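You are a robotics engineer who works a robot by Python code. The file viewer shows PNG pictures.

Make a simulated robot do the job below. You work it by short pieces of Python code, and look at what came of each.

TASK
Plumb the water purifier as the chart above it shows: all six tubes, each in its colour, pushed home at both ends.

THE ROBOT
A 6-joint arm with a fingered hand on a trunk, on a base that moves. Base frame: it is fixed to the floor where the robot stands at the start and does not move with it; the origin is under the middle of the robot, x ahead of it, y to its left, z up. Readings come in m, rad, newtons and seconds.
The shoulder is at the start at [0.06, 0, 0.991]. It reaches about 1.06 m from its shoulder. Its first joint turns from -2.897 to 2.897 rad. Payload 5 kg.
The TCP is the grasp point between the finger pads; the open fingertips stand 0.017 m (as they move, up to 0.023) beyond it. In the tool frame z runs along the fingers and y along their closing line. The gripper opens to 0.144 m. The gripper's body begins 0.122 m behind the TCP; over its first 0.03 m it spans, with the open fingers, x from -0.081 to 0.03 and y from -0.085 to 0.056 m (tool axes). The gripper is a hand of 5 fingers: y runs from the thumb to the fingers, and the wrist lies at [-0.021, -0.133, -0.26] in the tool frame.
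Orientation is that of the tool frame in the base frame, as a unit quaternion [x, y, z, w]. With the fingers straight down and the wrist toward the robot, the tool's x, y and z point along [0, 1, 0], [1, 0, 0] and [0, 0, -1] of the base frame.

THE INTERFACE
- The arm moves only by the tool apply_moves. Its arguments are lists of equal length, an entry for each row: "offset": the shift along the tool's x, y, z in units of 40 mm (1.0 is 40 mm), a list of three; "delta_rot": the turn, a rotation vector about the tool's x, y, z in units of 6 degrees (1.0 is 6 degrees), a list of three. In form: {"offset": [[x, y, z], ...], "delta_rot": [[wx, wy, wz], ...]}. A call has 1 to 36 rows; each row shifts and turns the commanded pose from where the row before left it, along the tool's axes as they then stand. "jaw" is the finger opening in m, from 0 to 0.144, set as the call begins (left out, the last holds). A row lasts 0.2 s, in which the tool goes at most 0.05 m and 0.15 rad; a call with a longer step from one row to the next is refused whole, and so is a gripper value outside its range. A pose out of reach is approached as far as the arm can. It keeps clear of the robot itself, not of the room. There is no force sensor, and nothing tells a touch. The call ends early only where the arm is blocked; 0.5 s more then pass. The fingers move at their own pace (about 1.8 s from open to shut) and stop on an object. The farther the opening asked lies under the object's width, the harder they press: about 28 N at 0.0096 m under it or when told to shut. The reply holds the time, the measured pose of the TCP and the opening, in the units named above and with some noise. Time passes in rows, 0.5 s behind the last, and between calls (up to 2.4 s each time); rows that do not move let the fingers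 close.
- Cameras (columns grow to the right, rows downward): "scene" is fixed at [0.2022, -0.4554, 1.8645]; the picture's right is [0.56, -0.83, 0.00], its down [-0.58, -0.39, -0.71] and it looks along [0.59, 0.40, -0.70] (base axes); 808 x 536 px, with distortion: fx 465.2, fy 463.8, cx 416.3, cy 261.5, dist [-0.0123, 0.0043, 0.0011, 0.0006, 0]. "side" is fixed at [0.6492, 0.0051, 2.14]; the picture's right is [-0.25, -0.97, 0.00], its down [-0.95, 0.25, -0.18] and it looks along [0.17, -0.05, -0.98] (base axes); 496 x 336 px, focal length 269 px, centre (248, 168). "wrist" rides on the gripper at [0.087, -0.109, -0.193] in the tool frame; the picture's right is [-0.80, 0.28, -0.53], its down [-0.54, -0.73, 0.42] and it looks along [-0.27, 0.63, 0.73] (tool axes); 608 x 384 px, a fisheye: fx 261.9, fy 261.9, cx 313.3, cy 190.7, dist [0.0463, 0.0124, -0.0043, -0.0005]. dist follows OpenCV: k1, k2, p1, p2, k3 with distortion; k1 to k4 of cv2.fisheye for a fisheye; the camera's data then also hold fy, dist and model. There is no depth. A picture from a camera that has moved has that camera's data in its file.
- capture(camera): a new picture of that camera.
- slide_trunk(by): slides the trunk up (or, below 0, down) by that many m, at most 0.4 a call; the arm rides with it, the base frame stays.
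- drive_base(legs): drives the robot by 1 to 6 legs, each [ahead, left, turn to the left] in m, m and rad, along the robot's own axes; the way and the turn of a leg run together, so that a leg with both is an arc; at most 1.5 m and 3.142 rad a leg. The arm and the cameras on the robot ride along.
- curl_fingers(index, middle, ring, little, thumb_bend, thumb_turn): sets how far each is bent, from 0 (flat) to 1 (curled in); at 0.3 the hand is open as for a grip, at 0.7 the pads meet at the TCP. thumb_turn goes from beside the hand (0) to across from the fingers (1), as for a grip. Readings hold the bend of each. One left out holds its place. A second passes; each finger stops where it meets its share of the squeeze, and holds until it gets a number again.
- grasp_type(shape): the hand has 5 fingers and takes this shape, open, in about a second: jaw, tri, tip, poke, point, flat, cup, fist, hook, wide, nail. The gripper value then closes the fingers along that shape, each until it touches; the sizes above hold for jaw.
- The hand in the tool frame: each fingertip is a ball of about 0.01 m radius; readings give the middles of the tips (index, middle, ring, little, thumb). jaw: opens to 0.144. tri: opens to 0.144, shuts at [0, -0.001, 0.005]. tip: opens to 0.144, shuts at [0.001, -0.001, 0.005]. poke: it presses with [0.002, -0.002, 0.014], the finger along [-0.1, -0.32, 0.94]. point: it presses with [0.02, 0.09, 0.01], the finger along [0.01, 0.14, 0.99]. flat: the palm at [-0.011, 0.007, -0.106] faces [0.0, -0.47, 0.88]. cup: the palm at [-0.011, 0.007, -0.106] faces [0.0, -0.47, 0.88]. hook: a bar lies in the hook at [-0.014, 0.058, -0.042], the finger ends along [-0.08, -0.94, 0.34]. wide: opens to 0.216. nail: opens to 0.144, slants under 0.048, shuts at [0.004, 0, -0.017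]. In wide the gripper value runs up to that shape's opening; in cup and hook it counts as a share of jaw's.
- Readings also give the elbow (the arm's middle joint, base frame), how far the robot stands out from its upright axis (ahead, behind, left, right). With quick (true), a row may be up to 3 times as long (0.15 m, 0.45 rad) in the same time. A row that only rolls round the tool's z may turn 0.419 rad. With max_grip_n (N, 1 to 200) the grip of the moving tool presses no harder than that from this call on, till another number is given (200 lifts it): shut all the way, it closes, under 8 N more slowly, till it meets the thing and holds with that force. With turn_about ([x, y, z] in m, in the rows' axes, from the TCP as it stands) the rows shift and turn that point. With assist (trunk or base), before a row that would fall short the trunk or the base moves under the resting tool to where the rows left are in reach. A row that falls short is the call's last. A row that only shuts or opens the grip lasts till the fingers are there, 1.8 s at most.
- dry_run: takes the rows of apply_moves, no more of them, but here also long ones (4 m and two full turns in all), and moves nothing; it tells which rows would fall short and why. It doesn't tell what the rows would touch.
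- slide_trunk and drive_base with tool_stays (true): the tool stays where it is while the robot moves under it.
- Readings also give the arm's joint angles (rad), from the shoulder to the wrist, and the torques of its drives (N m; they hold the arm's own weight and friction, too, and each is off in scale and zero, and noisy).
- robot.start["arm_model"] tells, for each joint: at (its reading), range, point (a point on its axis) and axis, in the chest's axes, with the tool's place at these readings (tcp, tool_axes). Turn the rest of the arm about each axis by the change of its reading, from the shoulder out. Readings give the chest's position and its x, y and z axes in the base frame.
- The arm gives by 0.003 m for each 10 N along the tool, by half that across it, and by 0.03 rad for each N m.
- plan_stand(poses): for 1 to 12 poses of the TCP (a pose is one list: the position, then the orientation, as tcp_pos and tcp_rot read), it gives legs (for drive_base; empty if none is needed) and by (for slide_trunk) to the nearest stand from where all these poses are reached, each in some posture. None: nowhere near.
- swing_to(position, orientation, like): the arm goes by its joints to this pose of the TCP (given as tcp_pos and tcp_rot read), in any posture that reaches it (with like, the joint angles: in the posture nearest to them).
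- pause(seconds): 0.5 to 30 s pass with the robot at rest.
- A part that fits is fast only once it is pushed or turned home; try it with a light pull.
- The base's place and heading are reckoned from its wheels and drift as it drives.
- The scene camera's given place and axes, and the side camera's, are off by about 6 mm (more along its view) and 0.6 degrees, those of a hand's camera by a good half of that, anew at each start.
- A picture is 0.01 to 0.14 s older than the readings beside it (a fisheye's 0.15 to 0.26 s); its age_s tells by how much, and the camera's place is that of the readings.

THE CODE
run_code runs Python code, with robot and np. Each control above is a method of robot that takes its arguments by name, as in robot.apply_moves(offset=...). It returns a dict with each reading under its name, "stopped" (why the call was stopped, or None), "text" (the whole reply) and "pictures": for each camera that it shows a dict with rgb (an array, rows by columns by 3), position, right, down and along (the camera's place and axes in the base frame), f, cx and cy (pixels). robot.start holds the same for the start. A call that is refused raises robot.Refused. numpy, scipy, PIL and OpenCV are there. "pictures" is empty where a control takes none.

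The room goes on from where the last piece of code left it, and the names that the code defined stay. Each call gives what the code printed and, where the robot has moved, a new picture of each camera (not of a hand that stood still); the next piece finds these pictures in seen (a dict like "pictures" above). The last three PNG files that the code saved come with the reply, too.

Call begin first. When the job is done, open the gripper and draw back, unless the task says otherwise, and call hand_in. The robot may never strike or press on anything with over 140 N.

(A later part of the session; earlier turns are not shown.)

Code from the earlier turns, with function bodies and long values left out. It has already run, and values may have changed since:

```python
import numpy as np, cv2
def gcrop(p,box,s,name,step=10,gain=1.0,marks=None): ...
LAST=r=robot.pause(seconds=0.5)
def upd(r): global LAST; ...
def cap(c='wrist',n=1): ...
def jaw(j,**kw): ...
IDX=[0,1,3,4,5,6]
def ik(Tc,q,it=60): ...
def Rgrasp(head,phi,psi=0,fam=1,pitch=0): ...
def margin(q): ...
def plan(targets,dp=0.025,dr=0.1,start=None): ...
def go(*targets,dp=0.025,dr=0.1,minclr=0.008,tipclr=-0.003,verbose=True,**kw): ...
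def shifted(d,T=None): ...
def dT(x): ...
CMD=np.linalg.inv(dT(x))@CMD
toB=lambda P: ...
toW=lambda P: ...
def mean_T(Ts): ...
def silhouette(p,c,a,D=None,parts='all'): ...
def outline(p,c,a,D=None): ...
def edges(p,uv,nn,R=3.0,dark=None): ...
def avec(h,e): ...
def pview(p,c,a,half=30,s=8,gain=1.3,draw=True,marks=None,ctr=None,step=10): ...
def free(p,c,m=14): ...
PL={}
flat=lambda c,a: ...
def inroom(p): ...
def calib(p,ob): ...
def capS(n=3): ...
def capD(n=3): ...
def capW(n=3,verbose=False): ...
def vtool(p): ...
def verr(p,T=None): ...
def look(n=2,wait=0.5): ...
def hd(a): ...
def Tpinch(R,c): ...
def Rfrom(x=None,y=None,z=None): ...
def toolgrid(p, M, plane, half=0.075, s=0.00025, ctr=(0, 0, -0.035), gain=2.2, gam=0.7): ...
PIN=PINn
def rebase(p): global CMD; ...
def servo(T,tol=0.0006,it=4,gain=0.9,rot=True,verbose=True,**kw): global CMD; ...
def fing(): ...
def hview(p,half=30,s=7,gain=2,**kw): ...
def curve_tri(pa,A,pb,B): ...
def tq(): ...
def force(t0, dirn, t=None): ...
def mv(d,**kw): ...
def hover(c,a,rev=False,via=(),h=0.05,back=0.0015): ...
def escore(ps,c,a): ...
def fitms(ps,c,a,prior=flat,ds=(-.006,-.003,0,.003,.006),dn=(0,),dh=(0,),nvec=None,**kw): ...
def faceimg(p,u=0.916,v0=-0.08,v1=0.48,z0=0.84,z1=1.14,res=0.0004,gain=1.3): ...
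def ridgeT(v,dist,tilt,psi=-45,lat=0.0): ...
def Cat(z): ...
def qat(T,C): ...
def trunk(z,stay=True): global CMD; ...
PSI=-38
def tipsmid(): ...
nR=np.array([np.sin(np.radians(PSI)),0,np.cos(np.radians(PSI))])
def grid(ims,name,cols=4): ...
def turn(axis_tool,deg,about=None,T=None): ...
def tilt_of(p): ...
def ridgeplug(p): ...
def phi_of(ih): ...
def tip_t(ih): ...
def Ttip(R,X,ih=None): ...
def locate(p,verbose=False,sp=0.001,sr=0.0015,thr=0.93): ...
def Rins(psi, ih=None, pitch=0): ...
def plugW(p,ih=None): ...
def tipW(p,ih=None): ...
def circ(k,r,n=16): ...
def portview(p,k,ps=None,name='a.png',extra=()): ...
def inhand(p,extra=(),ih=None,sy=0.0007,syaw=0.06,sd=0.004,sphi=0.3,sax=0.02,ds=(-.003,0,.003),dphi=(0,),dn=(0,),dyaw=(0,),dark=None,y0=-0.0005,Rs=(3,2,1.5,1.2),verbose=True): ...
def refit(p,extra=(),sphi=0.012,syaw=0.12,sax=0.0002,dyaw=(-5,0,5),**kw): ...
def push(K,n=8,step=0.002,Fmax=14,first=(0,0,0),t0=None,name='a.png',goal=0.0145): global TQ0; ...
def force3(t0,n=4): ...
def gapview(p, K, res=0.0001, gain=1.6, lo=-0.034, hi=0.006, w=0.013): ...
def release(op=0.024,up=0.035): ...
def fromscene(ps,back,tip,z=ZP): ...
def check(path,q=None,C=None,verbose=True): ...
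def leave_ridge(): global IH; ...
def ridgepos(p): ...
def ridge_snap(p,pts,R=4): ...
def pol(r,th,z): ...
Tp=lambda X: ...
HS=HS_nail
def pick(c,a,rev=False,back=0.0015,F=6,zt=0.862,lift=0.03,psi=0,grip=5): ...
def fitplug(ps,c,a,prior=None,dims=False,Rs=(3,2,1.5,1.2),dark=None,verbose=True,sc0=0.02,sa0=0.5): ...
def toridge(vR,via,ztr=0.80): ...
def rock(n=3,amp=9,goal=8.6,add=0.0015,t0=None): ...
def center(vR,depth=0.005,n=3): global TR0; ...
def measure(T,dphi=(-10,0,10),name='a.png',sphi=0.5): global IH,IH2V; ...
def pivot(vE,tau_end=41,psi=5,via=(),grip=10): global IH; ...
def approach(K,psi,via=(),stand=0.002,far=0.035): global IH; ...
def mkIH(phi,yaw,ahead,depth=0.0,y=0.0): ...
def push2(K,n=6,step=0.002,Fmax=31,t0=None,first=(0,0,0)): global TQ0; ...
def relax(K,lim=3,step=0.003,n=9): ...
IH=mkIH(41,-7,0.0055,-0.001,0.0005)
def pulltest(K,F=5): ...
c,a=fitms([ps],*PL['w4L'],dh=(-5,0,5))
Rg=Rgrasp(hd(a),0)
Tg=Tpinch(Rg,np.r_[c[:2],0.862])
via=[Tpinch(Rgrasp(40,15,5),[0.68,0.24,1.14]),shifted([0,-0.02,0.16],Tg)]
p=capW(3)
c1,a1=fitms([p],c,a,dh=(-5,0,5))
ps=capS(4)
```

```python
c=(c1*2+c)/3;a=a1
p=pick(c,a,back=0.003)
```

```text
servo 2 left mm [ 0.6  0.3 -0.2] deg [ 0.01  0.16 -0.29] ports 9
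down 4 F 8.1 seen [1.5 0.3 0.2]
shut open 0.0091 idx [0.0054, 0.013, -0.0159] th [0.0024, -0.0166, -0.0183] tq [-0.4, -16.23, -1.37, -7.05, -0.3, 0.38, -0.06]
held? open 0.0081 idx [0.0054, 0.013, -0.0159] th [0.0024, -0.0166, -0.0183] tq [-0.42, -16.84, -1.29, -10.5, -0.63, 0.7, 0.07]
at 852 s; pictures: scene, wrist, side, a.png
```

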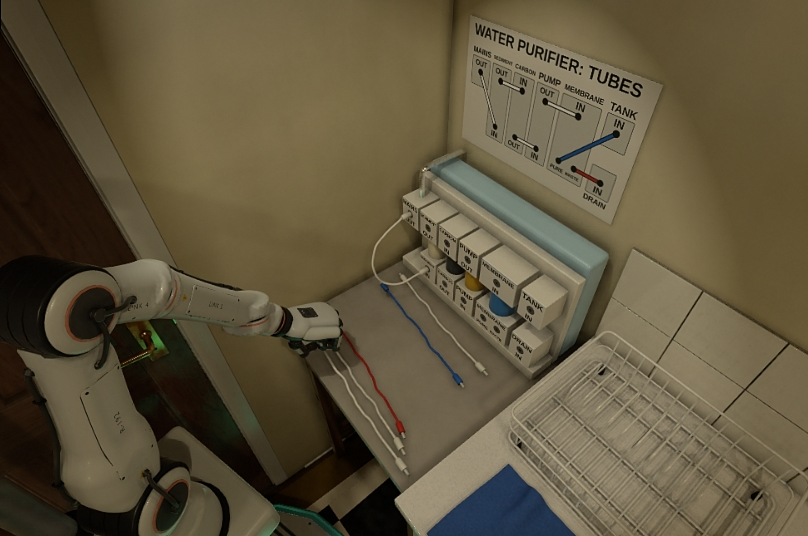

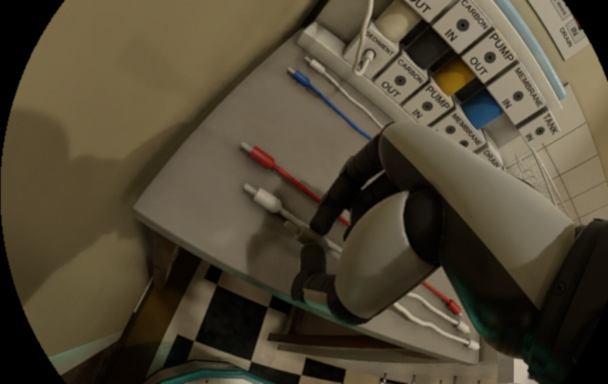

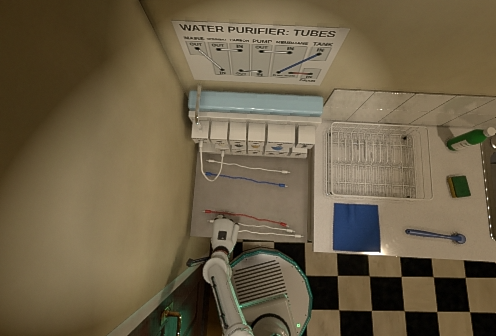

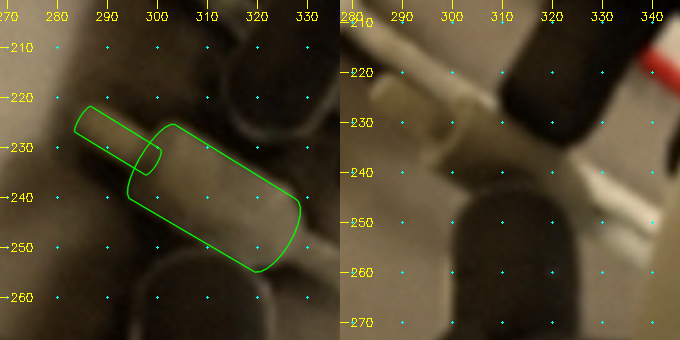

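```python
via=[Tpinch(Rgrasp(88,0,0),[0.575,0.30,0.98]),Tpinch(Rgrasp(80,0,-10),[0.60,0.20,1.12]),Tpinch(Rgrasp(70,0,-15),[0.62,0.10,1.25]),Tpinch(Rgrasp(70,0,-15),[0.70,0.10,1.26])]
r=check(plan(via+[Tpinch(Rgrasp(70,0,-22),[0.72,0.12,1.19]),Tpinch(Rgrasp(70,0,-22),[0.80,0.17,1.13])]))
for T in via: print(check(plan([T]),verbose=False)['q'])
```

```text
{'err': np.float64(0.0), 'margin': np.float64(0.15), 'maxdq': np.float64(0.18), 'minq6': np.float64(0.46), 'q': array([ 0.03,  0.11,  1.96, -1.5 ,  0.63,  1.49]), 'tips': (0.0612, 'itip', 'table', 0), 'body': (0.047, 'cam', 'wallL', 0)}
[-0.26 -0.05  2.38 -1.08  0.5   1.29]
[-0.08 -0.38  2.36 -0.97  0.67  0.95]
[ 0.13 -0.47  2.15 -0.85  0.85  0.61]
[ 0.17 -0.24  1.94 -0.82  0.81  0.6 ]
at 852 s; pictures: none, as the robot has not moved
```

```python
go(*via[:3],dp=0.015,dr=0.06);print(fing());upd(robot.pause(seconds=1));ps1=capS(2);go(via[3],dp=0.015);p=look(2,1.0);print(fing())
gcrop(ps1,(280,200,520,500),3,'a.png',gain=1.5,step=20);
```

```text
at [0.6243 0.0975 1.2349] err mm/deg [0.9 2.4 1.1] [-0.   -0.01  0.34] open 0.0
open 0.0000 idx [0.0052, 0.0065, -0.0156] th [0.004, -0.01, -0.0179] tq [-0.3, -8.75, -0.58, -17.2, -1.48, -2.19, 0.08]
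at [0.7039 0.0963 1.2437] err mm/deg [ 0.5  1.3 -0.1] [-0.09  0.08  0.43] open 0.0
open 0.0000 idx [0.0052, 0.0065, -0.0156] th [0.004, -0.01, -0.0179] tq [-0.45, -14.7, -0.75, -17.55, -1.2, -2.21, 0.04]
at 863 s; pictures: scene, wrist, side, a.png
```

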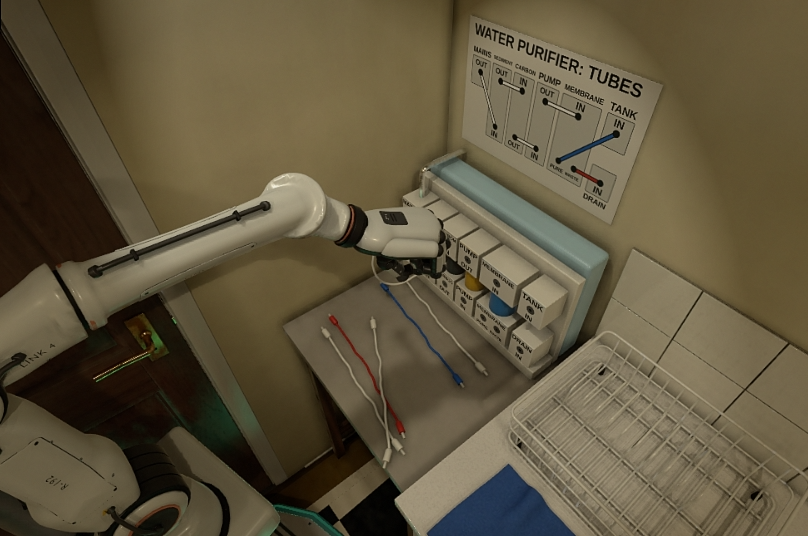

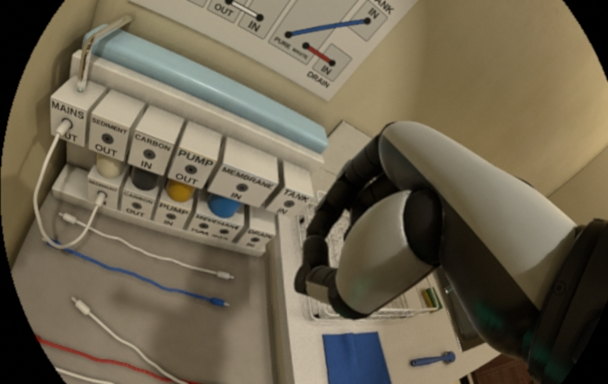

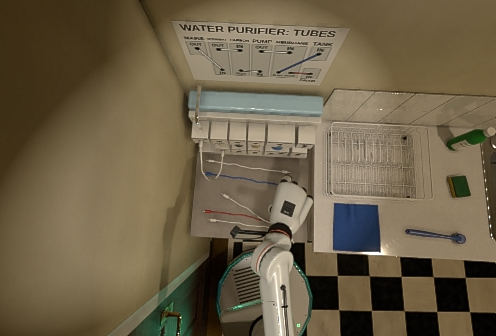

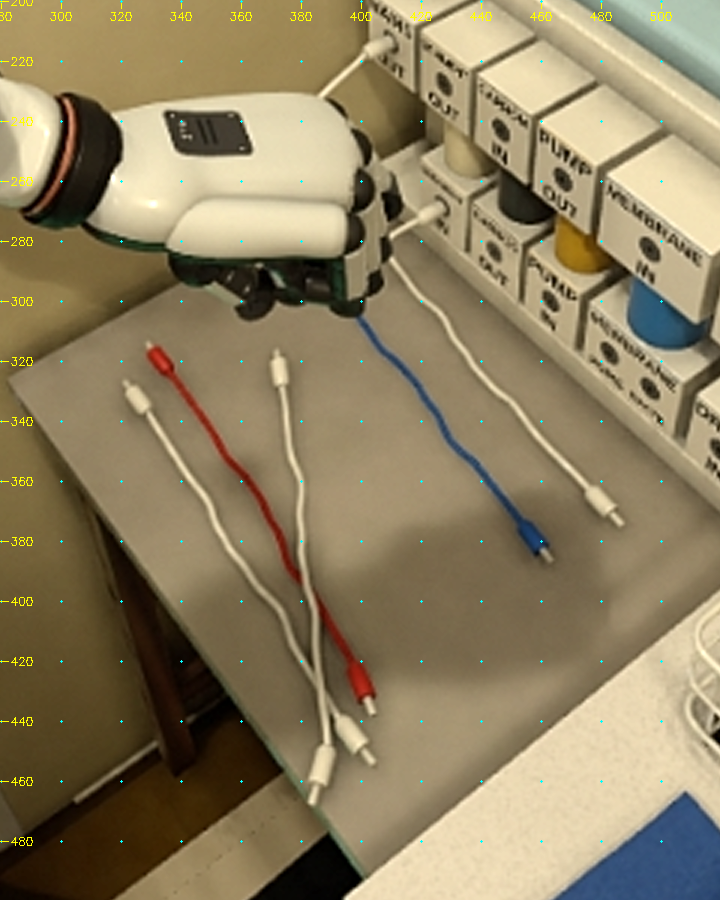

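```python
ps=capS(6);c,a=fromscene(ps,(373.3,328.5),(372,316));print(c,hd(a))
p=capW(3);c,a=fitms([ps,p],c,a,dh=(-8,0,8))
cR,aR=fromscene(ps,(388,448.5),(383.5,467.5));cR,aR=fitms([ps],cR,aR,dh=(-8,0,8))
grid([pview(ps,c,a,14,12,gain=1.5),pview(p,c,a,20,8,gain=1.5),pview(ps,cR,aR,20,8,gain=1.5)],'a.png')
Rg=Rgrasp(hd(a),0);Tg=Tpinch(Rg,np.r_[c[:2],0.862])
via=[Tpinch(Rgrasp(hd(a),0,0),[0.67,0.24,1.10])]
r=check(plan(via+[shifted([0,0,0.05],Tg),Tg]))
```

```text
[0.7102561  0.31926944 0.8578    ] 60.31781072077797
fit c [710.9 319.3 857.8] head 63.3 elev -0.0 score 92.0
fit c [533.9   7.9 857.8] head -142.2 elev -0.0 score 45.7
{'err': np.float64(0.0), 'margin': np.float64(0.57), 'maxdq': np.float64(0.08), 'minq6': np.float64(0.7), 'q': array([-0.24,  0.55,  1.91, -1.3 ,  0.7 ,  1.76]), 'tips': (0.0017, 'itip', 'table', 19), 'body': (0.008, 'cam', 'wallL', 19)}
at 863 s; pictures: a.png
```

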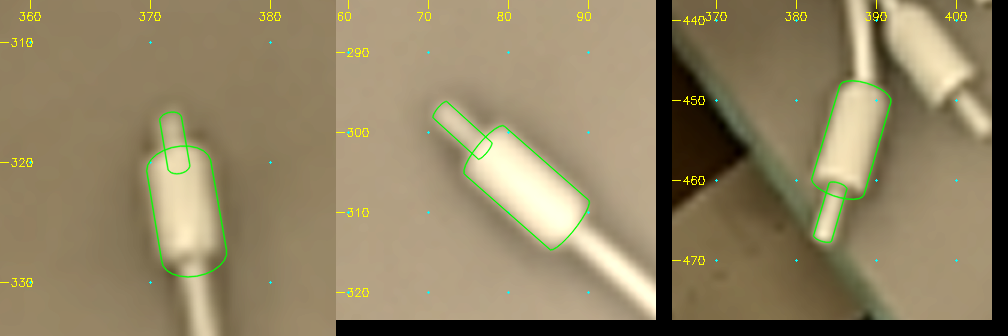

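```python
p=hover(c,a,via=via,back=0.001);p=capW(3);print(p['nports'])
c1,a1=fitms([p],c,a,dh=(-5,0,5));grid([pview(p,c1,a1,30,7,gain=1.6)],'b.png')
if np.linalg.norm(c1-c)<0.003:
    c=(2*c1+c)/3;a=(a1+a)/np.linalg.norm(a1+a);p=pick(c,a,back=0.001)
```

```text
at [0.7098 0.3165 0.895 ] err mm/deg [ 0.5  1.4 -0. ] [-0.42 -0.21  0.49] open 0.0269
5
fit c [710.9 318.4 857.8] head 61.6 elev -0.0 score 30.9
servo 2 left mm [ 0.5 -0.6 -0.6] deg [ 0.44 -0.07 -0.33] ports 8
down 5 F 7.3 seen [-1.  -0.4 -0.3]
shut open 0.0108 idx [0.0041, 0.0135, -0.0164] th [0.0033, -0.0173, -0.0178] tq [-0.66, -22.91, -1.26, -8.55, -0.42, 0.23, -0.08]
held? open 0.0098 idx [0.0046, 0.0138, -0.0163] th [0.0032, -0.0162, -0.0182] tq [-0.65, -25.75, -1.03, -13.07, -1.31, 0.03, 0.06]
at 885 s; pictures: scene, wrist, side, b.png, a.png
```

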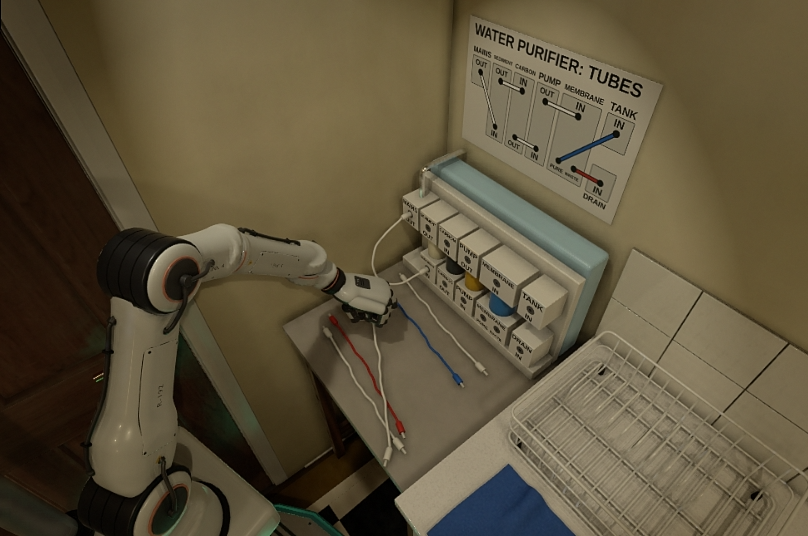

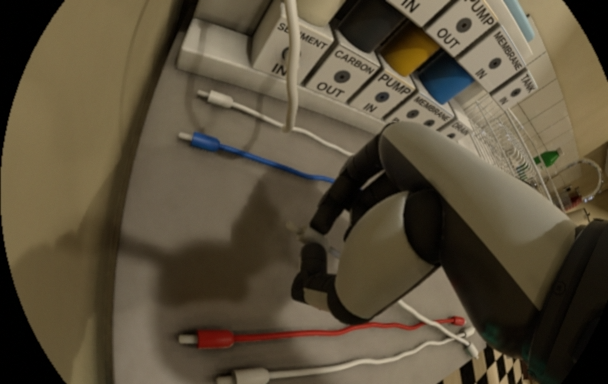

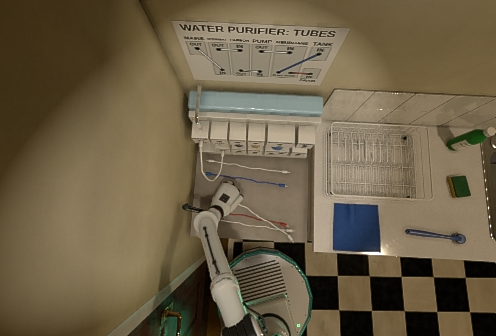

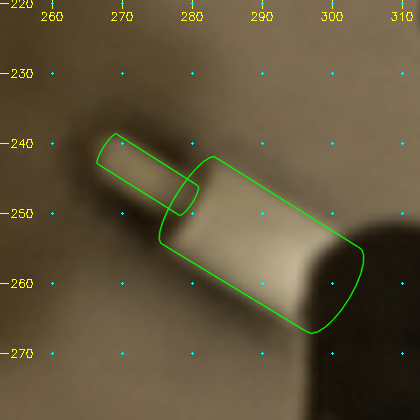

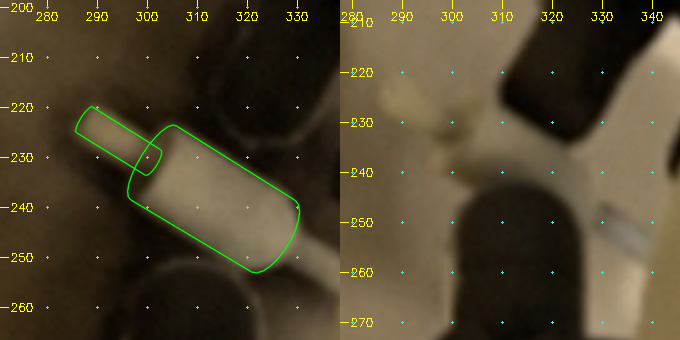

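```python
def gapf():
    f=np.array(LAST['fingertips']);return (f[0,1]-f[4,1])*1000-20
def carry(via,lim=0.0075,name='a.png',dp=0.015,dr=0.06):
    ims=[]
    for T in via:
        go(T,dp=dp,dr=dr,verbose=False);p=cap('wrist',1);ims.append(hview(p,30,5,gain=1.8));print('open %.4f gap %.1f'%(LAST['opening'],gapf()),np.round(CMD[:3,3],3))
        if LAST['opening']<lim and gapf()<lim*1000: print('SLIPPING');break
    grid(ims,name,6);return LAST['opening']>=lim or gapf()>=lim*1000
via=[Tpinch(Rgrasp(58,0,0),[0.735,0.29,0.97]),Tpinch(Rgrasp(58,0,-8),[0.765,0.25,1.04]),Tpinch(Rgrasp(62,0,-16),[0.79,0.22,1.09]),Tpinch(Rgrasp(70,0,-22),[0.80,0.2,1.12])]
check(plan(via));carry(via)
```

```text
{'err': np.float64(0.0), 'margin': np.float64(0.63), 'maxdq': np.float64(0.09), 'minq6': np.float64(0.69), 'q': array([-0.03,  0.15,  1.94, -1.53,  0.69,  1.54]), 'tips': (0.0575, 'itip', 'table', 0), 'body': (0.0136, 'cam', 'wallL', 0)}
open 0.0093 gap 10.3 [0.734 0.287 0.953]
open 0.0090 gap 9.8 [0.766 0.246 1.023]
open 0.0089 gap 9.8 [0.793 0.214 1.074]
open 0.0089 gap 9.8 [0.805 0.194 1.104]
at 892 s; pictures: scene, wrist, side, a.png
```

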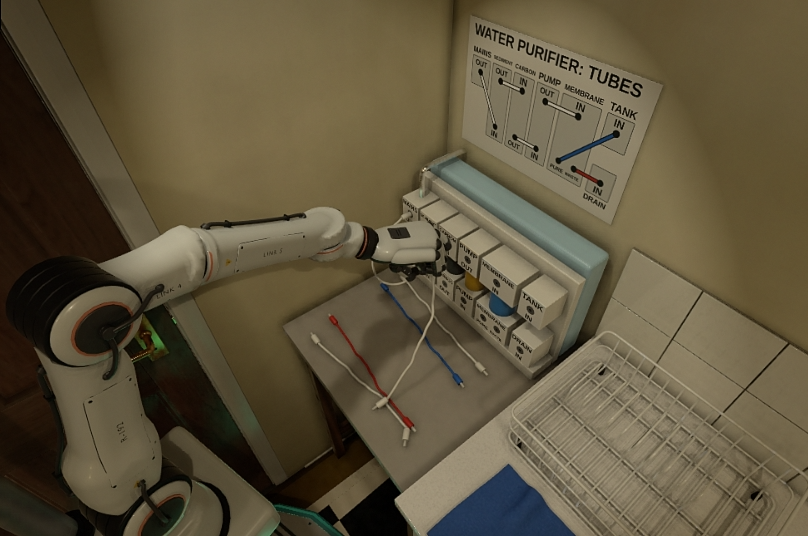

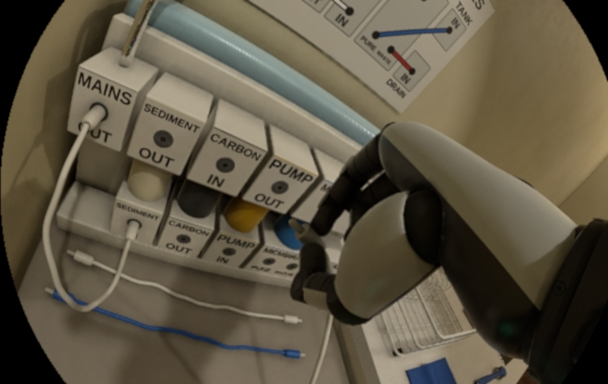

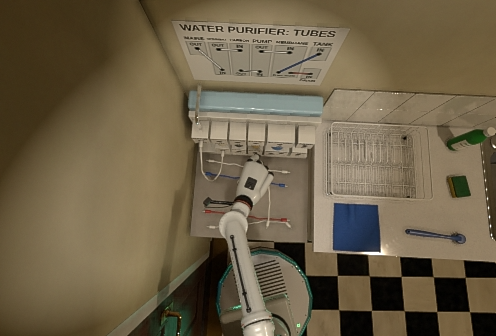

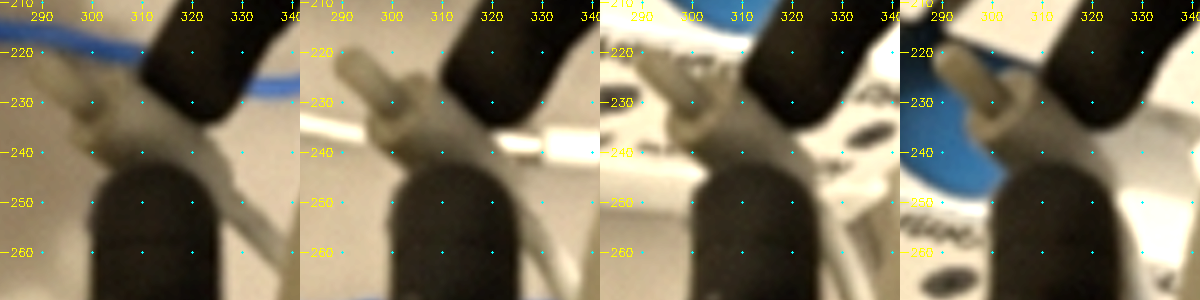

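```python
T1=Tpinch(Rgrasp(65,20,-22),[0.80,0.19,1.11])
q=check(plan([T1]))['qf']
for zz in np.linspace(1.12,0.8,5):
    q,e=ik(np.linalg.inv(Cat(zz))@T1,q);print(round(zz,2),round(e,4),round(margin(q),2),np.round(q[IDX],2))
print(check(plan([ridgeT(0.19,0.07,15,PSI),ridgeT(0.19,0.028,5,PSI),ridgeT(0.19,0.018,0,PSI)],start=T1),q=q,C=Cat(0.8),verbose=False))
```

```text
{'err': np.float64(0.0), 'margin': np.float64(0.47), 'maxdq': np.float64(0.29), 'minq6': np.float64(0.35), 'q': array([ 0.1 ,  0.09,  2.1 , -2.  ,  0.35,  2.36]), 'tips': (0.0873, 'itip', 'pur', 3), 'body': (0.0736, 'iDIP', 'pur', 3)}
1.12 0.0 0.47 [ 0.1   0.09  2.1  -1.99  0.35  2.36]
1.04 0.0 0.57 [ 0.1  -0.01  1.99 -1.34  0.35  1.68]
0.96 0.0 0.72 [ 0.1  -0.06  1.85 -0.92  0.47  1.16]
0.88 0.0 0.91 [ 0.1  -0.06  1.66 -0.73  0.65  0.85]
0.8 0.0 1.15 [ 0.1  -0.02  1.42 -0.66  0.86  0.63]
{'err': np.float64(0.0), 'margin': np.float64(1.16), 'maxdq': np.float64(0.27), 'minq6': np.float64(0.48), 'q': array([ 0.16,  0.19,  1.23, -0.46,  0.5 ,  0.22]), 'tips': (0.0181, 'itip', 'pur', 7), 'body': (0.0371, 'iDIP', 'pur', 7), 'qf': array([ 0.16449764,  0.19177081,  0.        ,  1.2345281 , -0.46164572,
        0.49731177,  0.21727114])}
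at 892 s; pictures: none, as the robot has not moved
```

```python
def toridge2(vR,T1,ztr=0.80):
    ims=[];go(T1,dp=0.02,dr=0.06,verbose=False);trunk(ztr);p=look(1);rebase(p);ims.append(hview(p,30,5,gain=1.8));print(fing())
    go(ridgeT(vR,0.07,15,PSI),ridgeT(vR,0.028,5,PSI),dp=0.015,dr=0.06,verbose=False);p=look(1);rebase(p);ims.append(hview(p,30,5,gain=1.8))
    go(ridgeT(vR,0.020,0,PSI),dp=0.01,dr=0.06,verbose=False);p=servo(ridgeT(vR,0.020,0,PSI),it=1,minclr=0.002);print(fing());ims.append(hview(p,30,5,gain=1.8));grid(ims,'b.png')
    return p
p=toridge2(0.19,T1)
```

```text
trunk 0.8019 [0.808 0.189 1.097] [0.103, -0.019, 0.0, 1.415, -0.656, 0.857, 0.628]
open 0.0087 idx [0.0048, 0.0133, -0.0156] th [0.0021, -0.0156, -0.0177] tq [0.25, -19.71, -1.21, -17.08, -1.12, -2.99, 0.07]
servo 1 left mm [ 0.3  0.3 -0.1] deg [ 0.33  0.06 -0.39] ports 7
open 0.0081 idx [0.0048, 0.0133, -0.0156] th [0.0021, -0.0156, -0.0177] tq [-0.79, -25.28, -0.84, -18.06, -0.39, -3.1, 0.07]
at 905 s; pictures: scene, wrist, side, b.png
```

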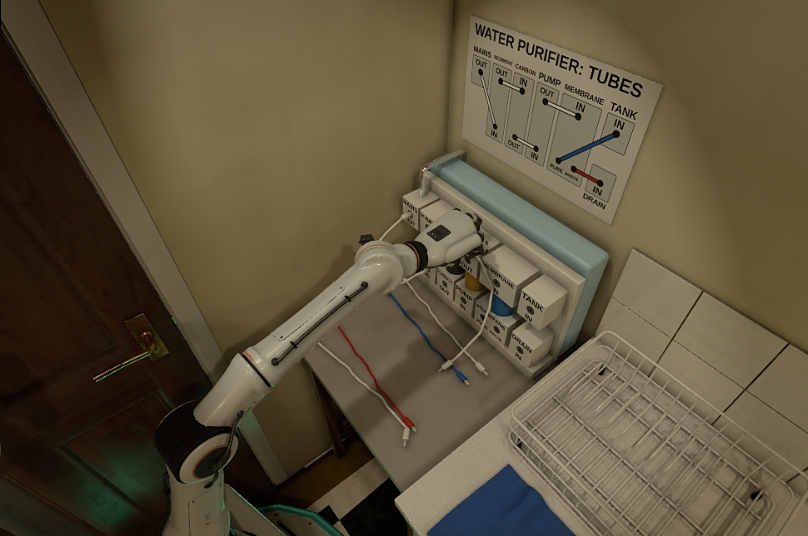

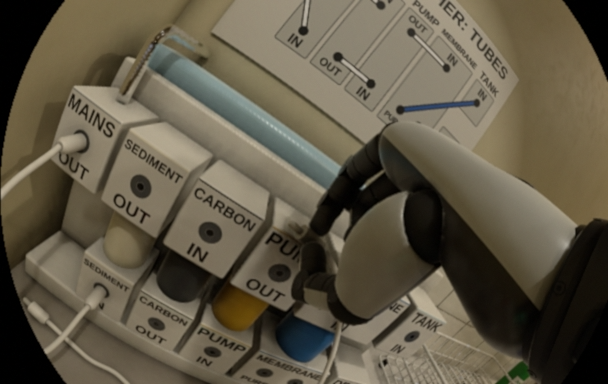

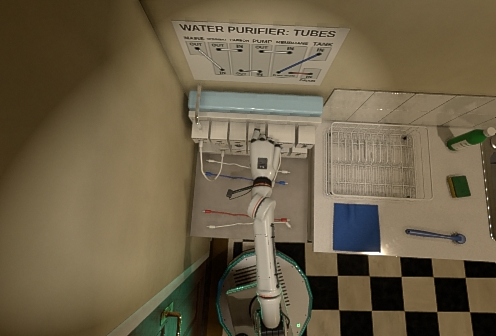

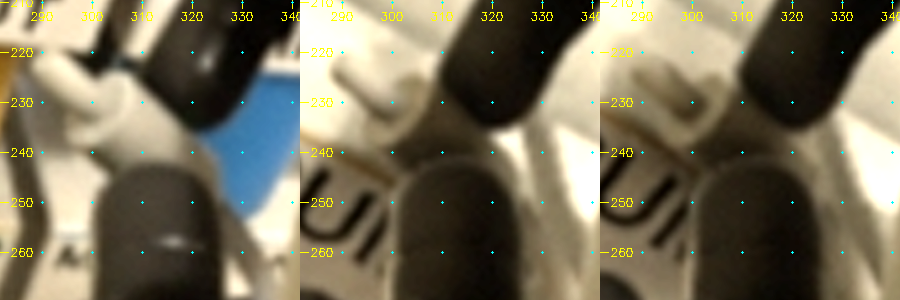

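```python
TR0=tq();ims=[]
for d in (0.015,0.012,0.0095):
    go(ridgeT(0.19,d,0,PSI),dp=0.002,minclr=-0.01,tipclr=-0.015,verbose=False);p=look(1);print(ridgepos(p),'F %.1f'%force(TR0,nR),LAST['opening'],'%.1f'%gapf());ims.append(pview(p,*ridgeplug(p),28,6,gain=1.7))
grid(ims,'a.png')
```

```text
(16.0, 0.1) F 1.1 0.0083 8.9
(14.8, 0.0) F 2.4 0.0086 8.0
(13.7, -0.2) F 3.7 0.0091 8.0
at 909 s; pictures: scene, wrist, side, a.png
```

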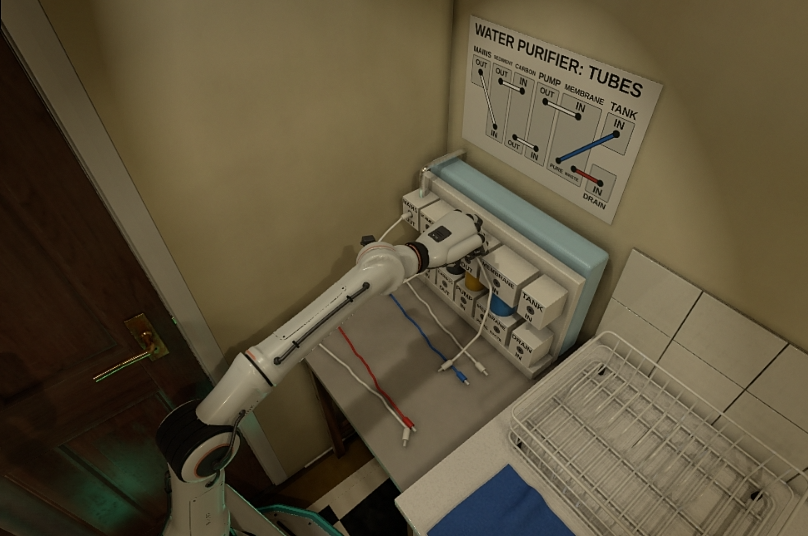

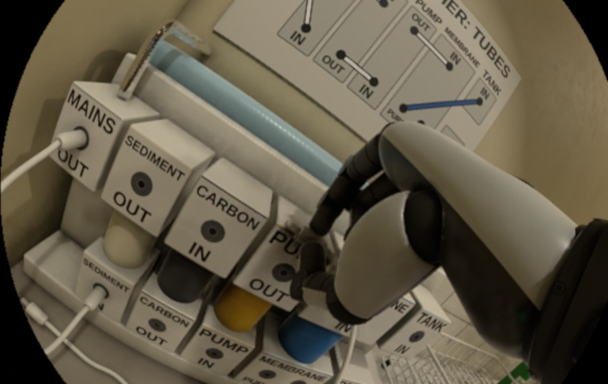

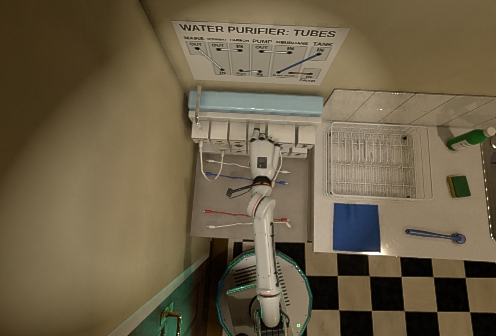

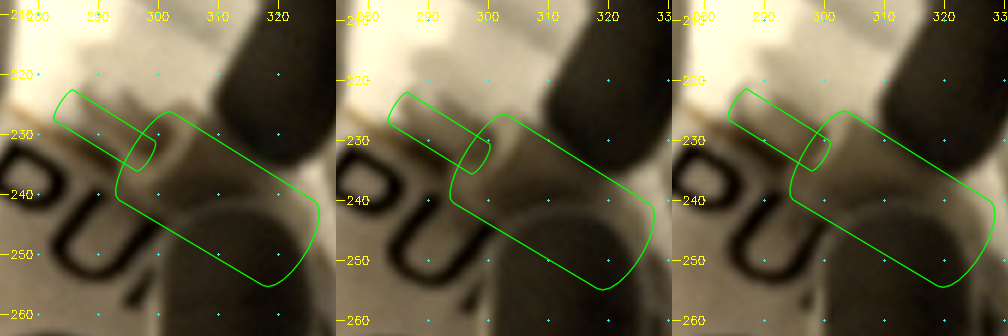

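```python
go(ridgeT(0.19,0.005,0,PSI),dp=0.002,minclr=-0.01,tipclr=-0.015,verbose=False);p=look(1);print(ridgepos(p),'F %.1f'%force(TR0,nR),LAST['opening']);im0=pview(p,*ridgeplug(p),28,6,gain=1.7)
p,im=rock(4,t0=TR0);grid([im0]+im,'a.png',5)
```

```text
(12.3, 0.2) F 8.3 0.01
(-9: 12.5 0.5 o9.9) (0: 12.3 1.0 o9.9) (9: 11.5 0.4 o10.1) (0: 11.6 0.1 o10.1) F 5.7
(-9: 11.2 0.3 o10.5) (0: 10.6 0.2 o10.5) (9: 7.8 -1.0 o10.1) (0: 8.0 -0.9 o10.8) F 1.3
at 924 s; pictures: scene, wrist, side, a.png
```

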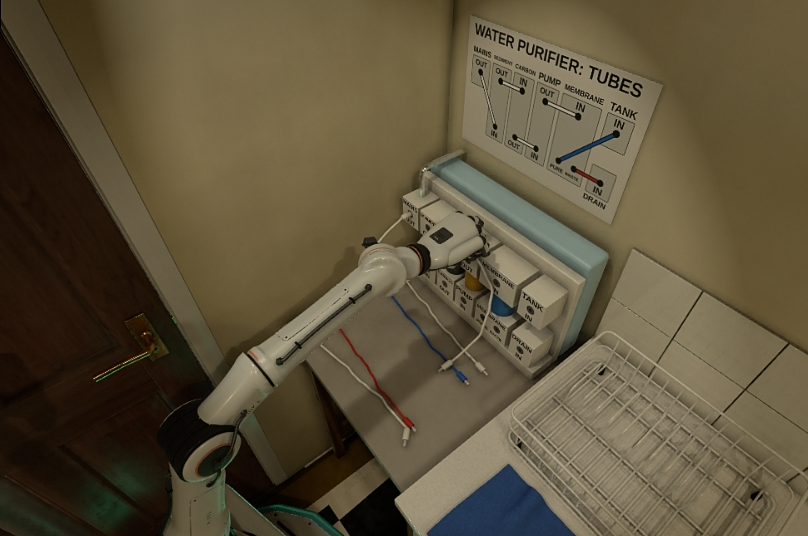

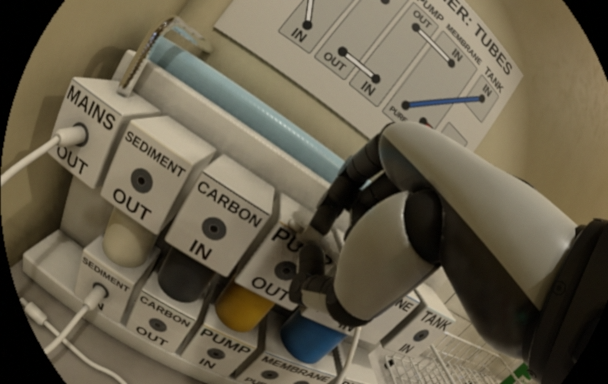

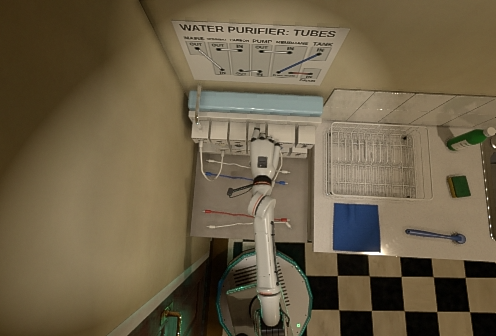

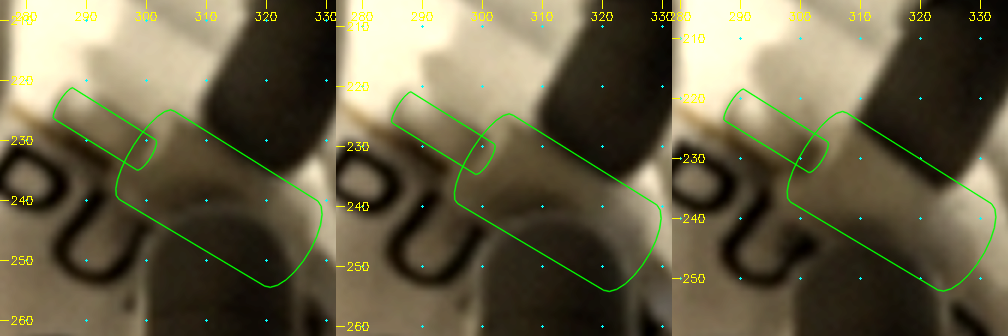

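```python
p,c,a=leave_ridge()
go(Tpinch(Rgrasp(50,10,-5),[0.80,0.20,1.10]),dp=0.015,dr=0.06,verbose=False);trunk(1.12);p=look();rebase(p);print(fing())
T=Tpinch(Rgrasp(-35,25,0),[0.82,0.15,1.06]);check(plan([Tpinch(Rgrasp(10,18,0),[0.82,0.17,1.09]),T]))
go(Tpinch(Rgrasp(10,18,0),[0.82,0.17,1.09]),dp=0.015,dr=0.06,verbose=False);p=measure(T,dphi=(-20,-10,0,10))
```

```text
open 0.0085 idx [0.0052, 0.0125, -0.0162] th [0.0031, -0.0163, -0.0178] tq [-0.49, -24.2, -1.33, -17.63, -0.28, -3.13, 0.01]
in hand c [  5.9  -0.7 -15.7] phi -4.8 yaw -0.2 depth 1.5 ahead 2.3 score 34.2
trunk 1.1152 [0.803 0.197 1.081] [0.005, 0.243, 0.0, 1.744, -1.033, 0.869, 1.307]
open 0.0087 idx [0.0057, 0.0124, -0.0162] th [0.0029, -0.016, -0.0178] tq [-0.82, -24.97, -0.78, -15.63, -1.71, -1.15, 0.06]
{'err': np.float64(0.0), 'margin': np.float64(0.79), 'maxdq': np.float64(0.1), 'minq6': np.float64(0.93), 'q': array([-0.05,  0.8 ,  1.03, -1.38,  2.07,  2.03]), 'tips': (0.0747, 'ttip', 'pur', 15), 'body': (0.0599, 'tIP', 'pur', 15)}
open 0.0087 idx [0.0057, 0.0124, -0.0162] th [0.0029, -0.016, -0.0178] tq [0.74, -33.17, -1.38, -13.61, -2.32, -0.49, 0.02] ports 2
in hand c [  5.7  -1.9 -17.9] phi -7.8 yaw 1.5 depth -0.6 ahead 2.3 score 62.4
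at 948 s; pictures: scene, wrist, side, a.png
```

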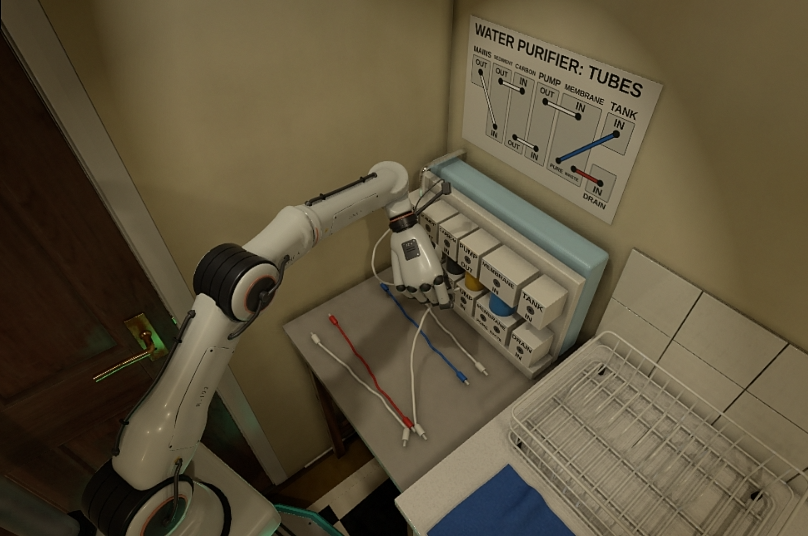

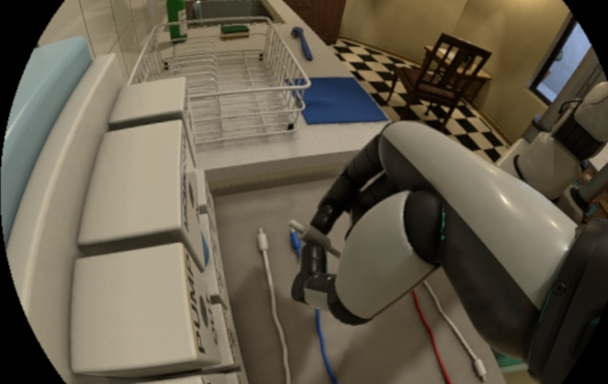

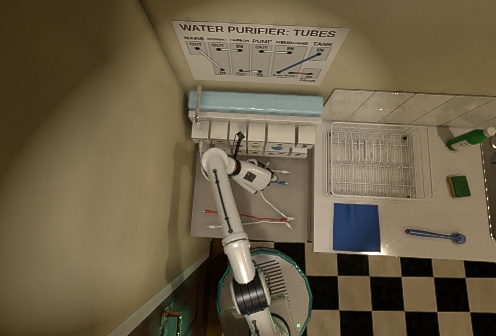

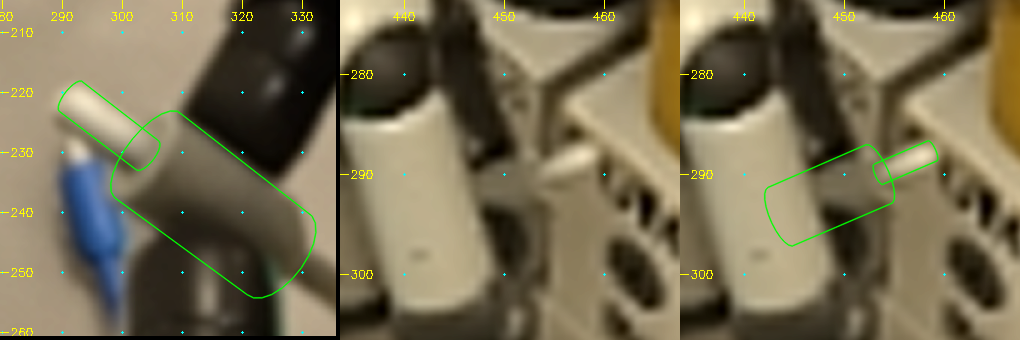

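```python
pivot(0.135,via=[Tpinch(Rgrasp(-10,15,3),[0.835,0.14,1.03])])
p=measure(Tpinch(Rgrasp(-35,38,0),[0.83,0.16,1.03]),dphi=(-8,0,8))
```

```text
servo 1 left mm [-0.3  0.1  0.8] deg [-0.48 -0.04  0.12] ports 1
pinch [0.8947 0.135  1.029 ] open 0.0060 idx [0.005, 0.0119, -0.0165] th [0.003, -0.0129, -0.0188] tq [-0.23, -31.05, -0.61, -15.65, -2.36, -0.11, -0.06]
in hand c [  6.2  -0.6 -16.1] phi 23.5 yaw -1.8 depth -0.3 ahead 2.9 score 24.0
open 0.0035 idx [0.0052, 0.0107, -0.0163] th [0.0037, -0.0134, -0.0174] tq [-0.43, -32.66, -1.1, -13.38, -2.39, -0.21, -0.03] ports 2
in hand c [  4.8   0.4 -13.7] phi 17.7 yaw -3.3 depth 2.8 ahead 2.3 score 70.8
at 968 s; pictures: scene, wrist, side, b.png, a.png
```

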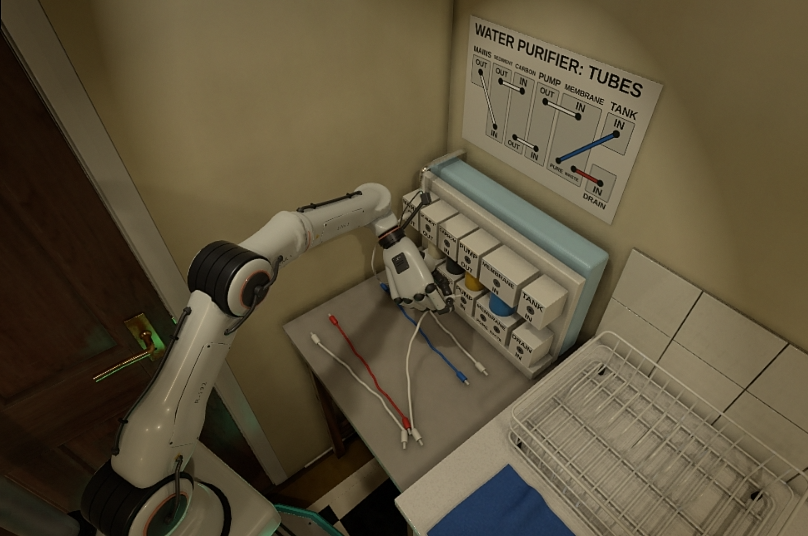

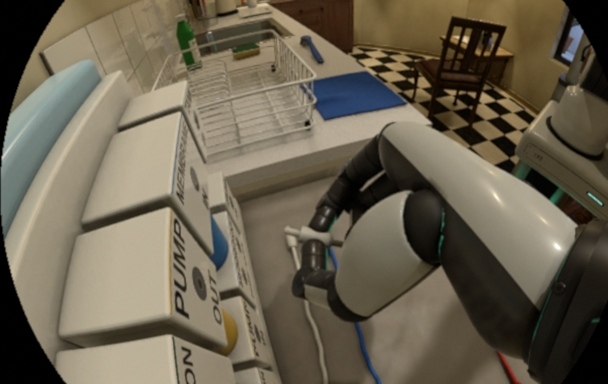

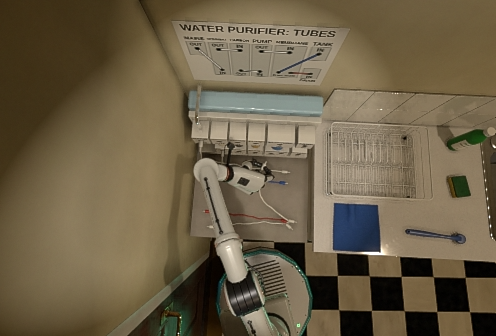

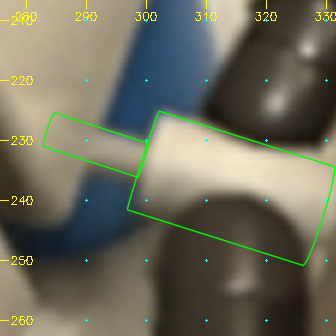

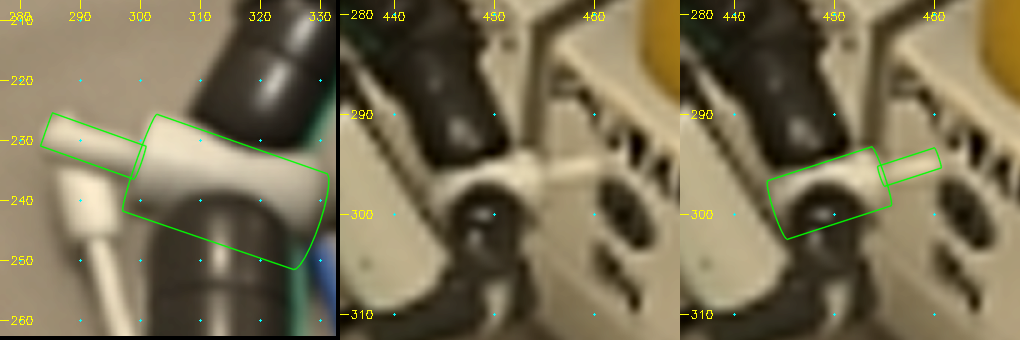

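```python
IH=(np.array([0.0058,-0.001,-0.016]),IH[1])
pivot(0.135,tau_end=54,via=[Tpinch(Rgrasp(-10,26,3),[0.84,0.14,1.03])])
p=measure(Tpinch(Rgrasp(-33,42,0),[0.82,0.17,1.01]),dphi=(-8,0,8))
```

```text
servo 0 left mm [-0.2 -0.2 -1.1] deg [-0.38 -0.16  0.3 ] ports 2
{'err': np.float64(0.0), 'margin': np.float64(-0.03), 'maxdq': np.float64(0.06), 'minq6': np.float64(0.95), 'q': array([ 0.01,  0.55,  1.72, -1.68,  0.96,  3.03]), 'tips': (0.0116, 'itip', 'pur', 8), 'body': (0.0122, 'iDIP', 'pur', 0), 'qf': array([ 0.01013308,  0.54702929,  0.        ,  1.72181328, -1.68039723,
        0.95639878,  3.03134763])}
Traceback (most recent call last):
  File "code117", line 2, in <module>
    pivot(0.135,tau_end=54,via=[Tpinch(Rgrasp(-10,26,3),[0.84,0.14,1.03])])
    ~~~~~^^^^^^^^^^^^^^^^^^^^^^^^^^^^^^^^^^^^^^^^^^^^^^^^^^^^^^^^^^^^^^^^^^
  File "code81", line 8, in pivot
    go(Tpinch(Rgrasp(0,(tau0+tau_end)/2,psi),pc),Tpinch(Rgrasp(0,tau_end,psi),pc),minclr=0.002,tipclr=0.0,verbose=False,dr=0.03)
    ~~^^^^^^^^^^^^^^^^^^^^^^^^^^^^^^^^^^^^^^^^^^^^^^^^^^^^^^^^^^^^^^^^^^^^^^^^^^^^^^^^^^^^^^^^^^^^^^^^^^^^^^^^^^^^^^^^^^^^^^^^^^
  File "code9", line 60, in go
    print(c);raise RuntimeError('path refused by my check')
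             ^^^^^^^^^^^^^^^^^^^^^^^^^^^^^^^^^^^^^^^^^^^^^^
RuntimeError: path refused by my check
at 973 s; pictures: scene, wrist, side
```

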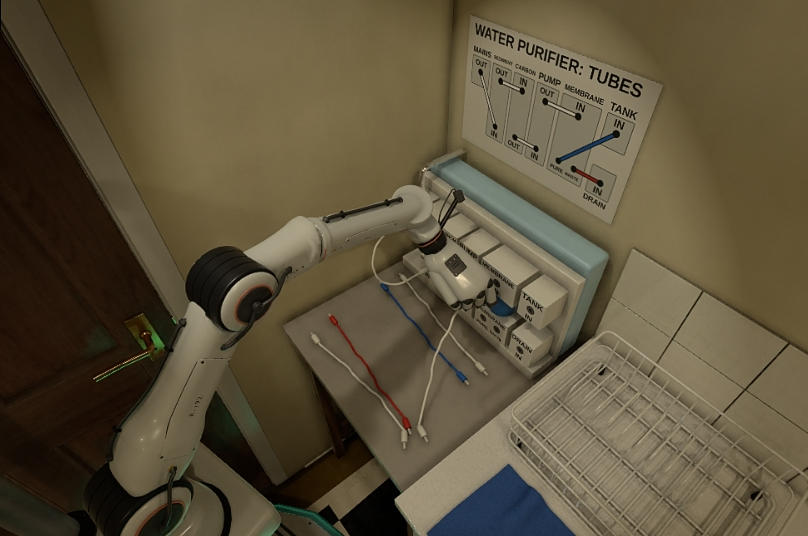

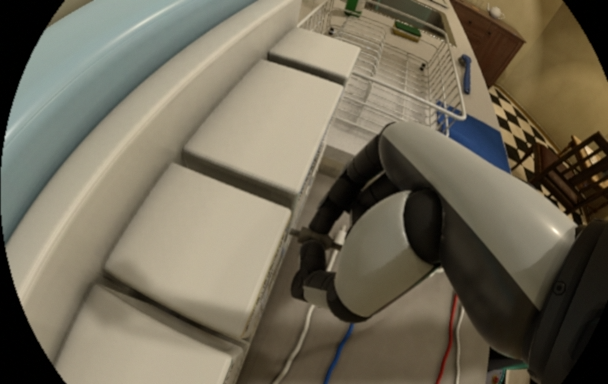

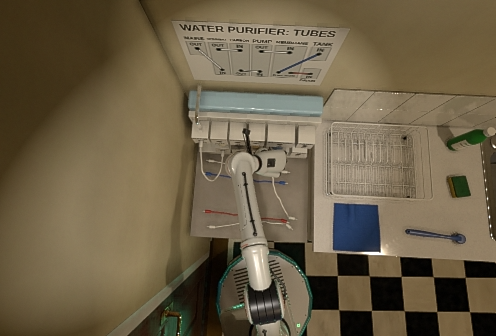

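```python
def pivot_end(pc,tau0,tau_end,psi,zp):
    global IH
    p1=pc.copy();p1[2]=min(zp,1.029);p2=pc.copy();p2[2]=zp
    go(Tpinch(Rgrasp(0,tau_end,psi),p1),minclr=0.002,tipclr=0.0,verbose=False,dr=0.03);go(Tpinch(Rgrasp(0,tau_end,psi),p2),minclr=0.002,tipclr=0.0,verbose=False,dp=0.002)
    p=look(2);print('pinch',np.round((vtool(p)@np.r_[PIN,1])[:3],4),fing())
    f=np.radians(tau_end-5);a=np.array([np.cos(f),0,np.sin(f)]);ah=(IH[0]-PIN)@IH[1];dp_=(IH[0]-PIN)@np.array([-IH[1][2],0,IH[1][0]])
    IH=(PIN+ah*a+dp_*np.array([-a[2],0,a[0]]),a);IH,c,a=inhand(p,ds=(0,),dphi=(-15,0),sphi=0.3,syaw=0.03,sd=0.001,sax=0.001)
    grid([pview(p,c,a,28,6,gain=1.5)],'b.png')
    jaw(0.0,max_grip_n=25);upd(robot.pause(seconds=1));mv([-0.01,0,-0.003],dp=0.005);mv([-0.04,0,0],dp=0.015)
def pivot(vE,tau_end=41,psi=5,via=(),grip=10,zp=1.035):
    tau0=max(phi_of(IH)+3,12);R1=Rgrasp(0,tau0,psi);Xe=np.array([0.9235,vE,1.030])
    T0_=Ttip(R1,Xe-[0.04,0,0]);go(*via,T0_,dp=0.015,dr=0.06,verbose=False,max_grip_n=grip);p=servo(T0_,it=2,tol=0.001)
    T1=Ttip(R1,Xe);go(T1,dp=0.008,minclr=0.003,tipclr=0.003,verbose=False)
    pivot_end((T1@np.r_[PIN,1])[:3],tau0,tau_end,psi,zp)
pivot_end((CMD@np.r_[PIN,1])[:3],21,42,5,1.035)
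p=measure(Tpinch(Rgrasp(-33,38,0),[0.82,0.17,1.01]),dphi=(-8,0,8))
```

```text
pinch [0.893  0.1341 1.0343] open 0.0040 idx [0.0051, 0.0121, -0.0156] th [0.0045, -0.0143, -0.0172] tq [0.24, -31.62, -1.39, -15.75, -2.65, -0.21, 0.04]
in hand c [  5.2  -1.1 -15. ] phi 43.0 yaw -2.0 depth 0.3 ahead 2.6 score 22.6
open 0.0029 idx [0.005, 0.0122, -0.0165] th [0.0038, -0.0126, -0.018] tq [-0.74, -33.07, -0.97, -12.73, -2.47, 0.01, -0.11] ports 6
in hand c [  3.5   0.5 -13.7] phi 34.1 yaw -13.4 depth 2.7 ahead 1.6 score 65.5
at 988 s; pictures: scene, wrist, side, b.png, a.png
```

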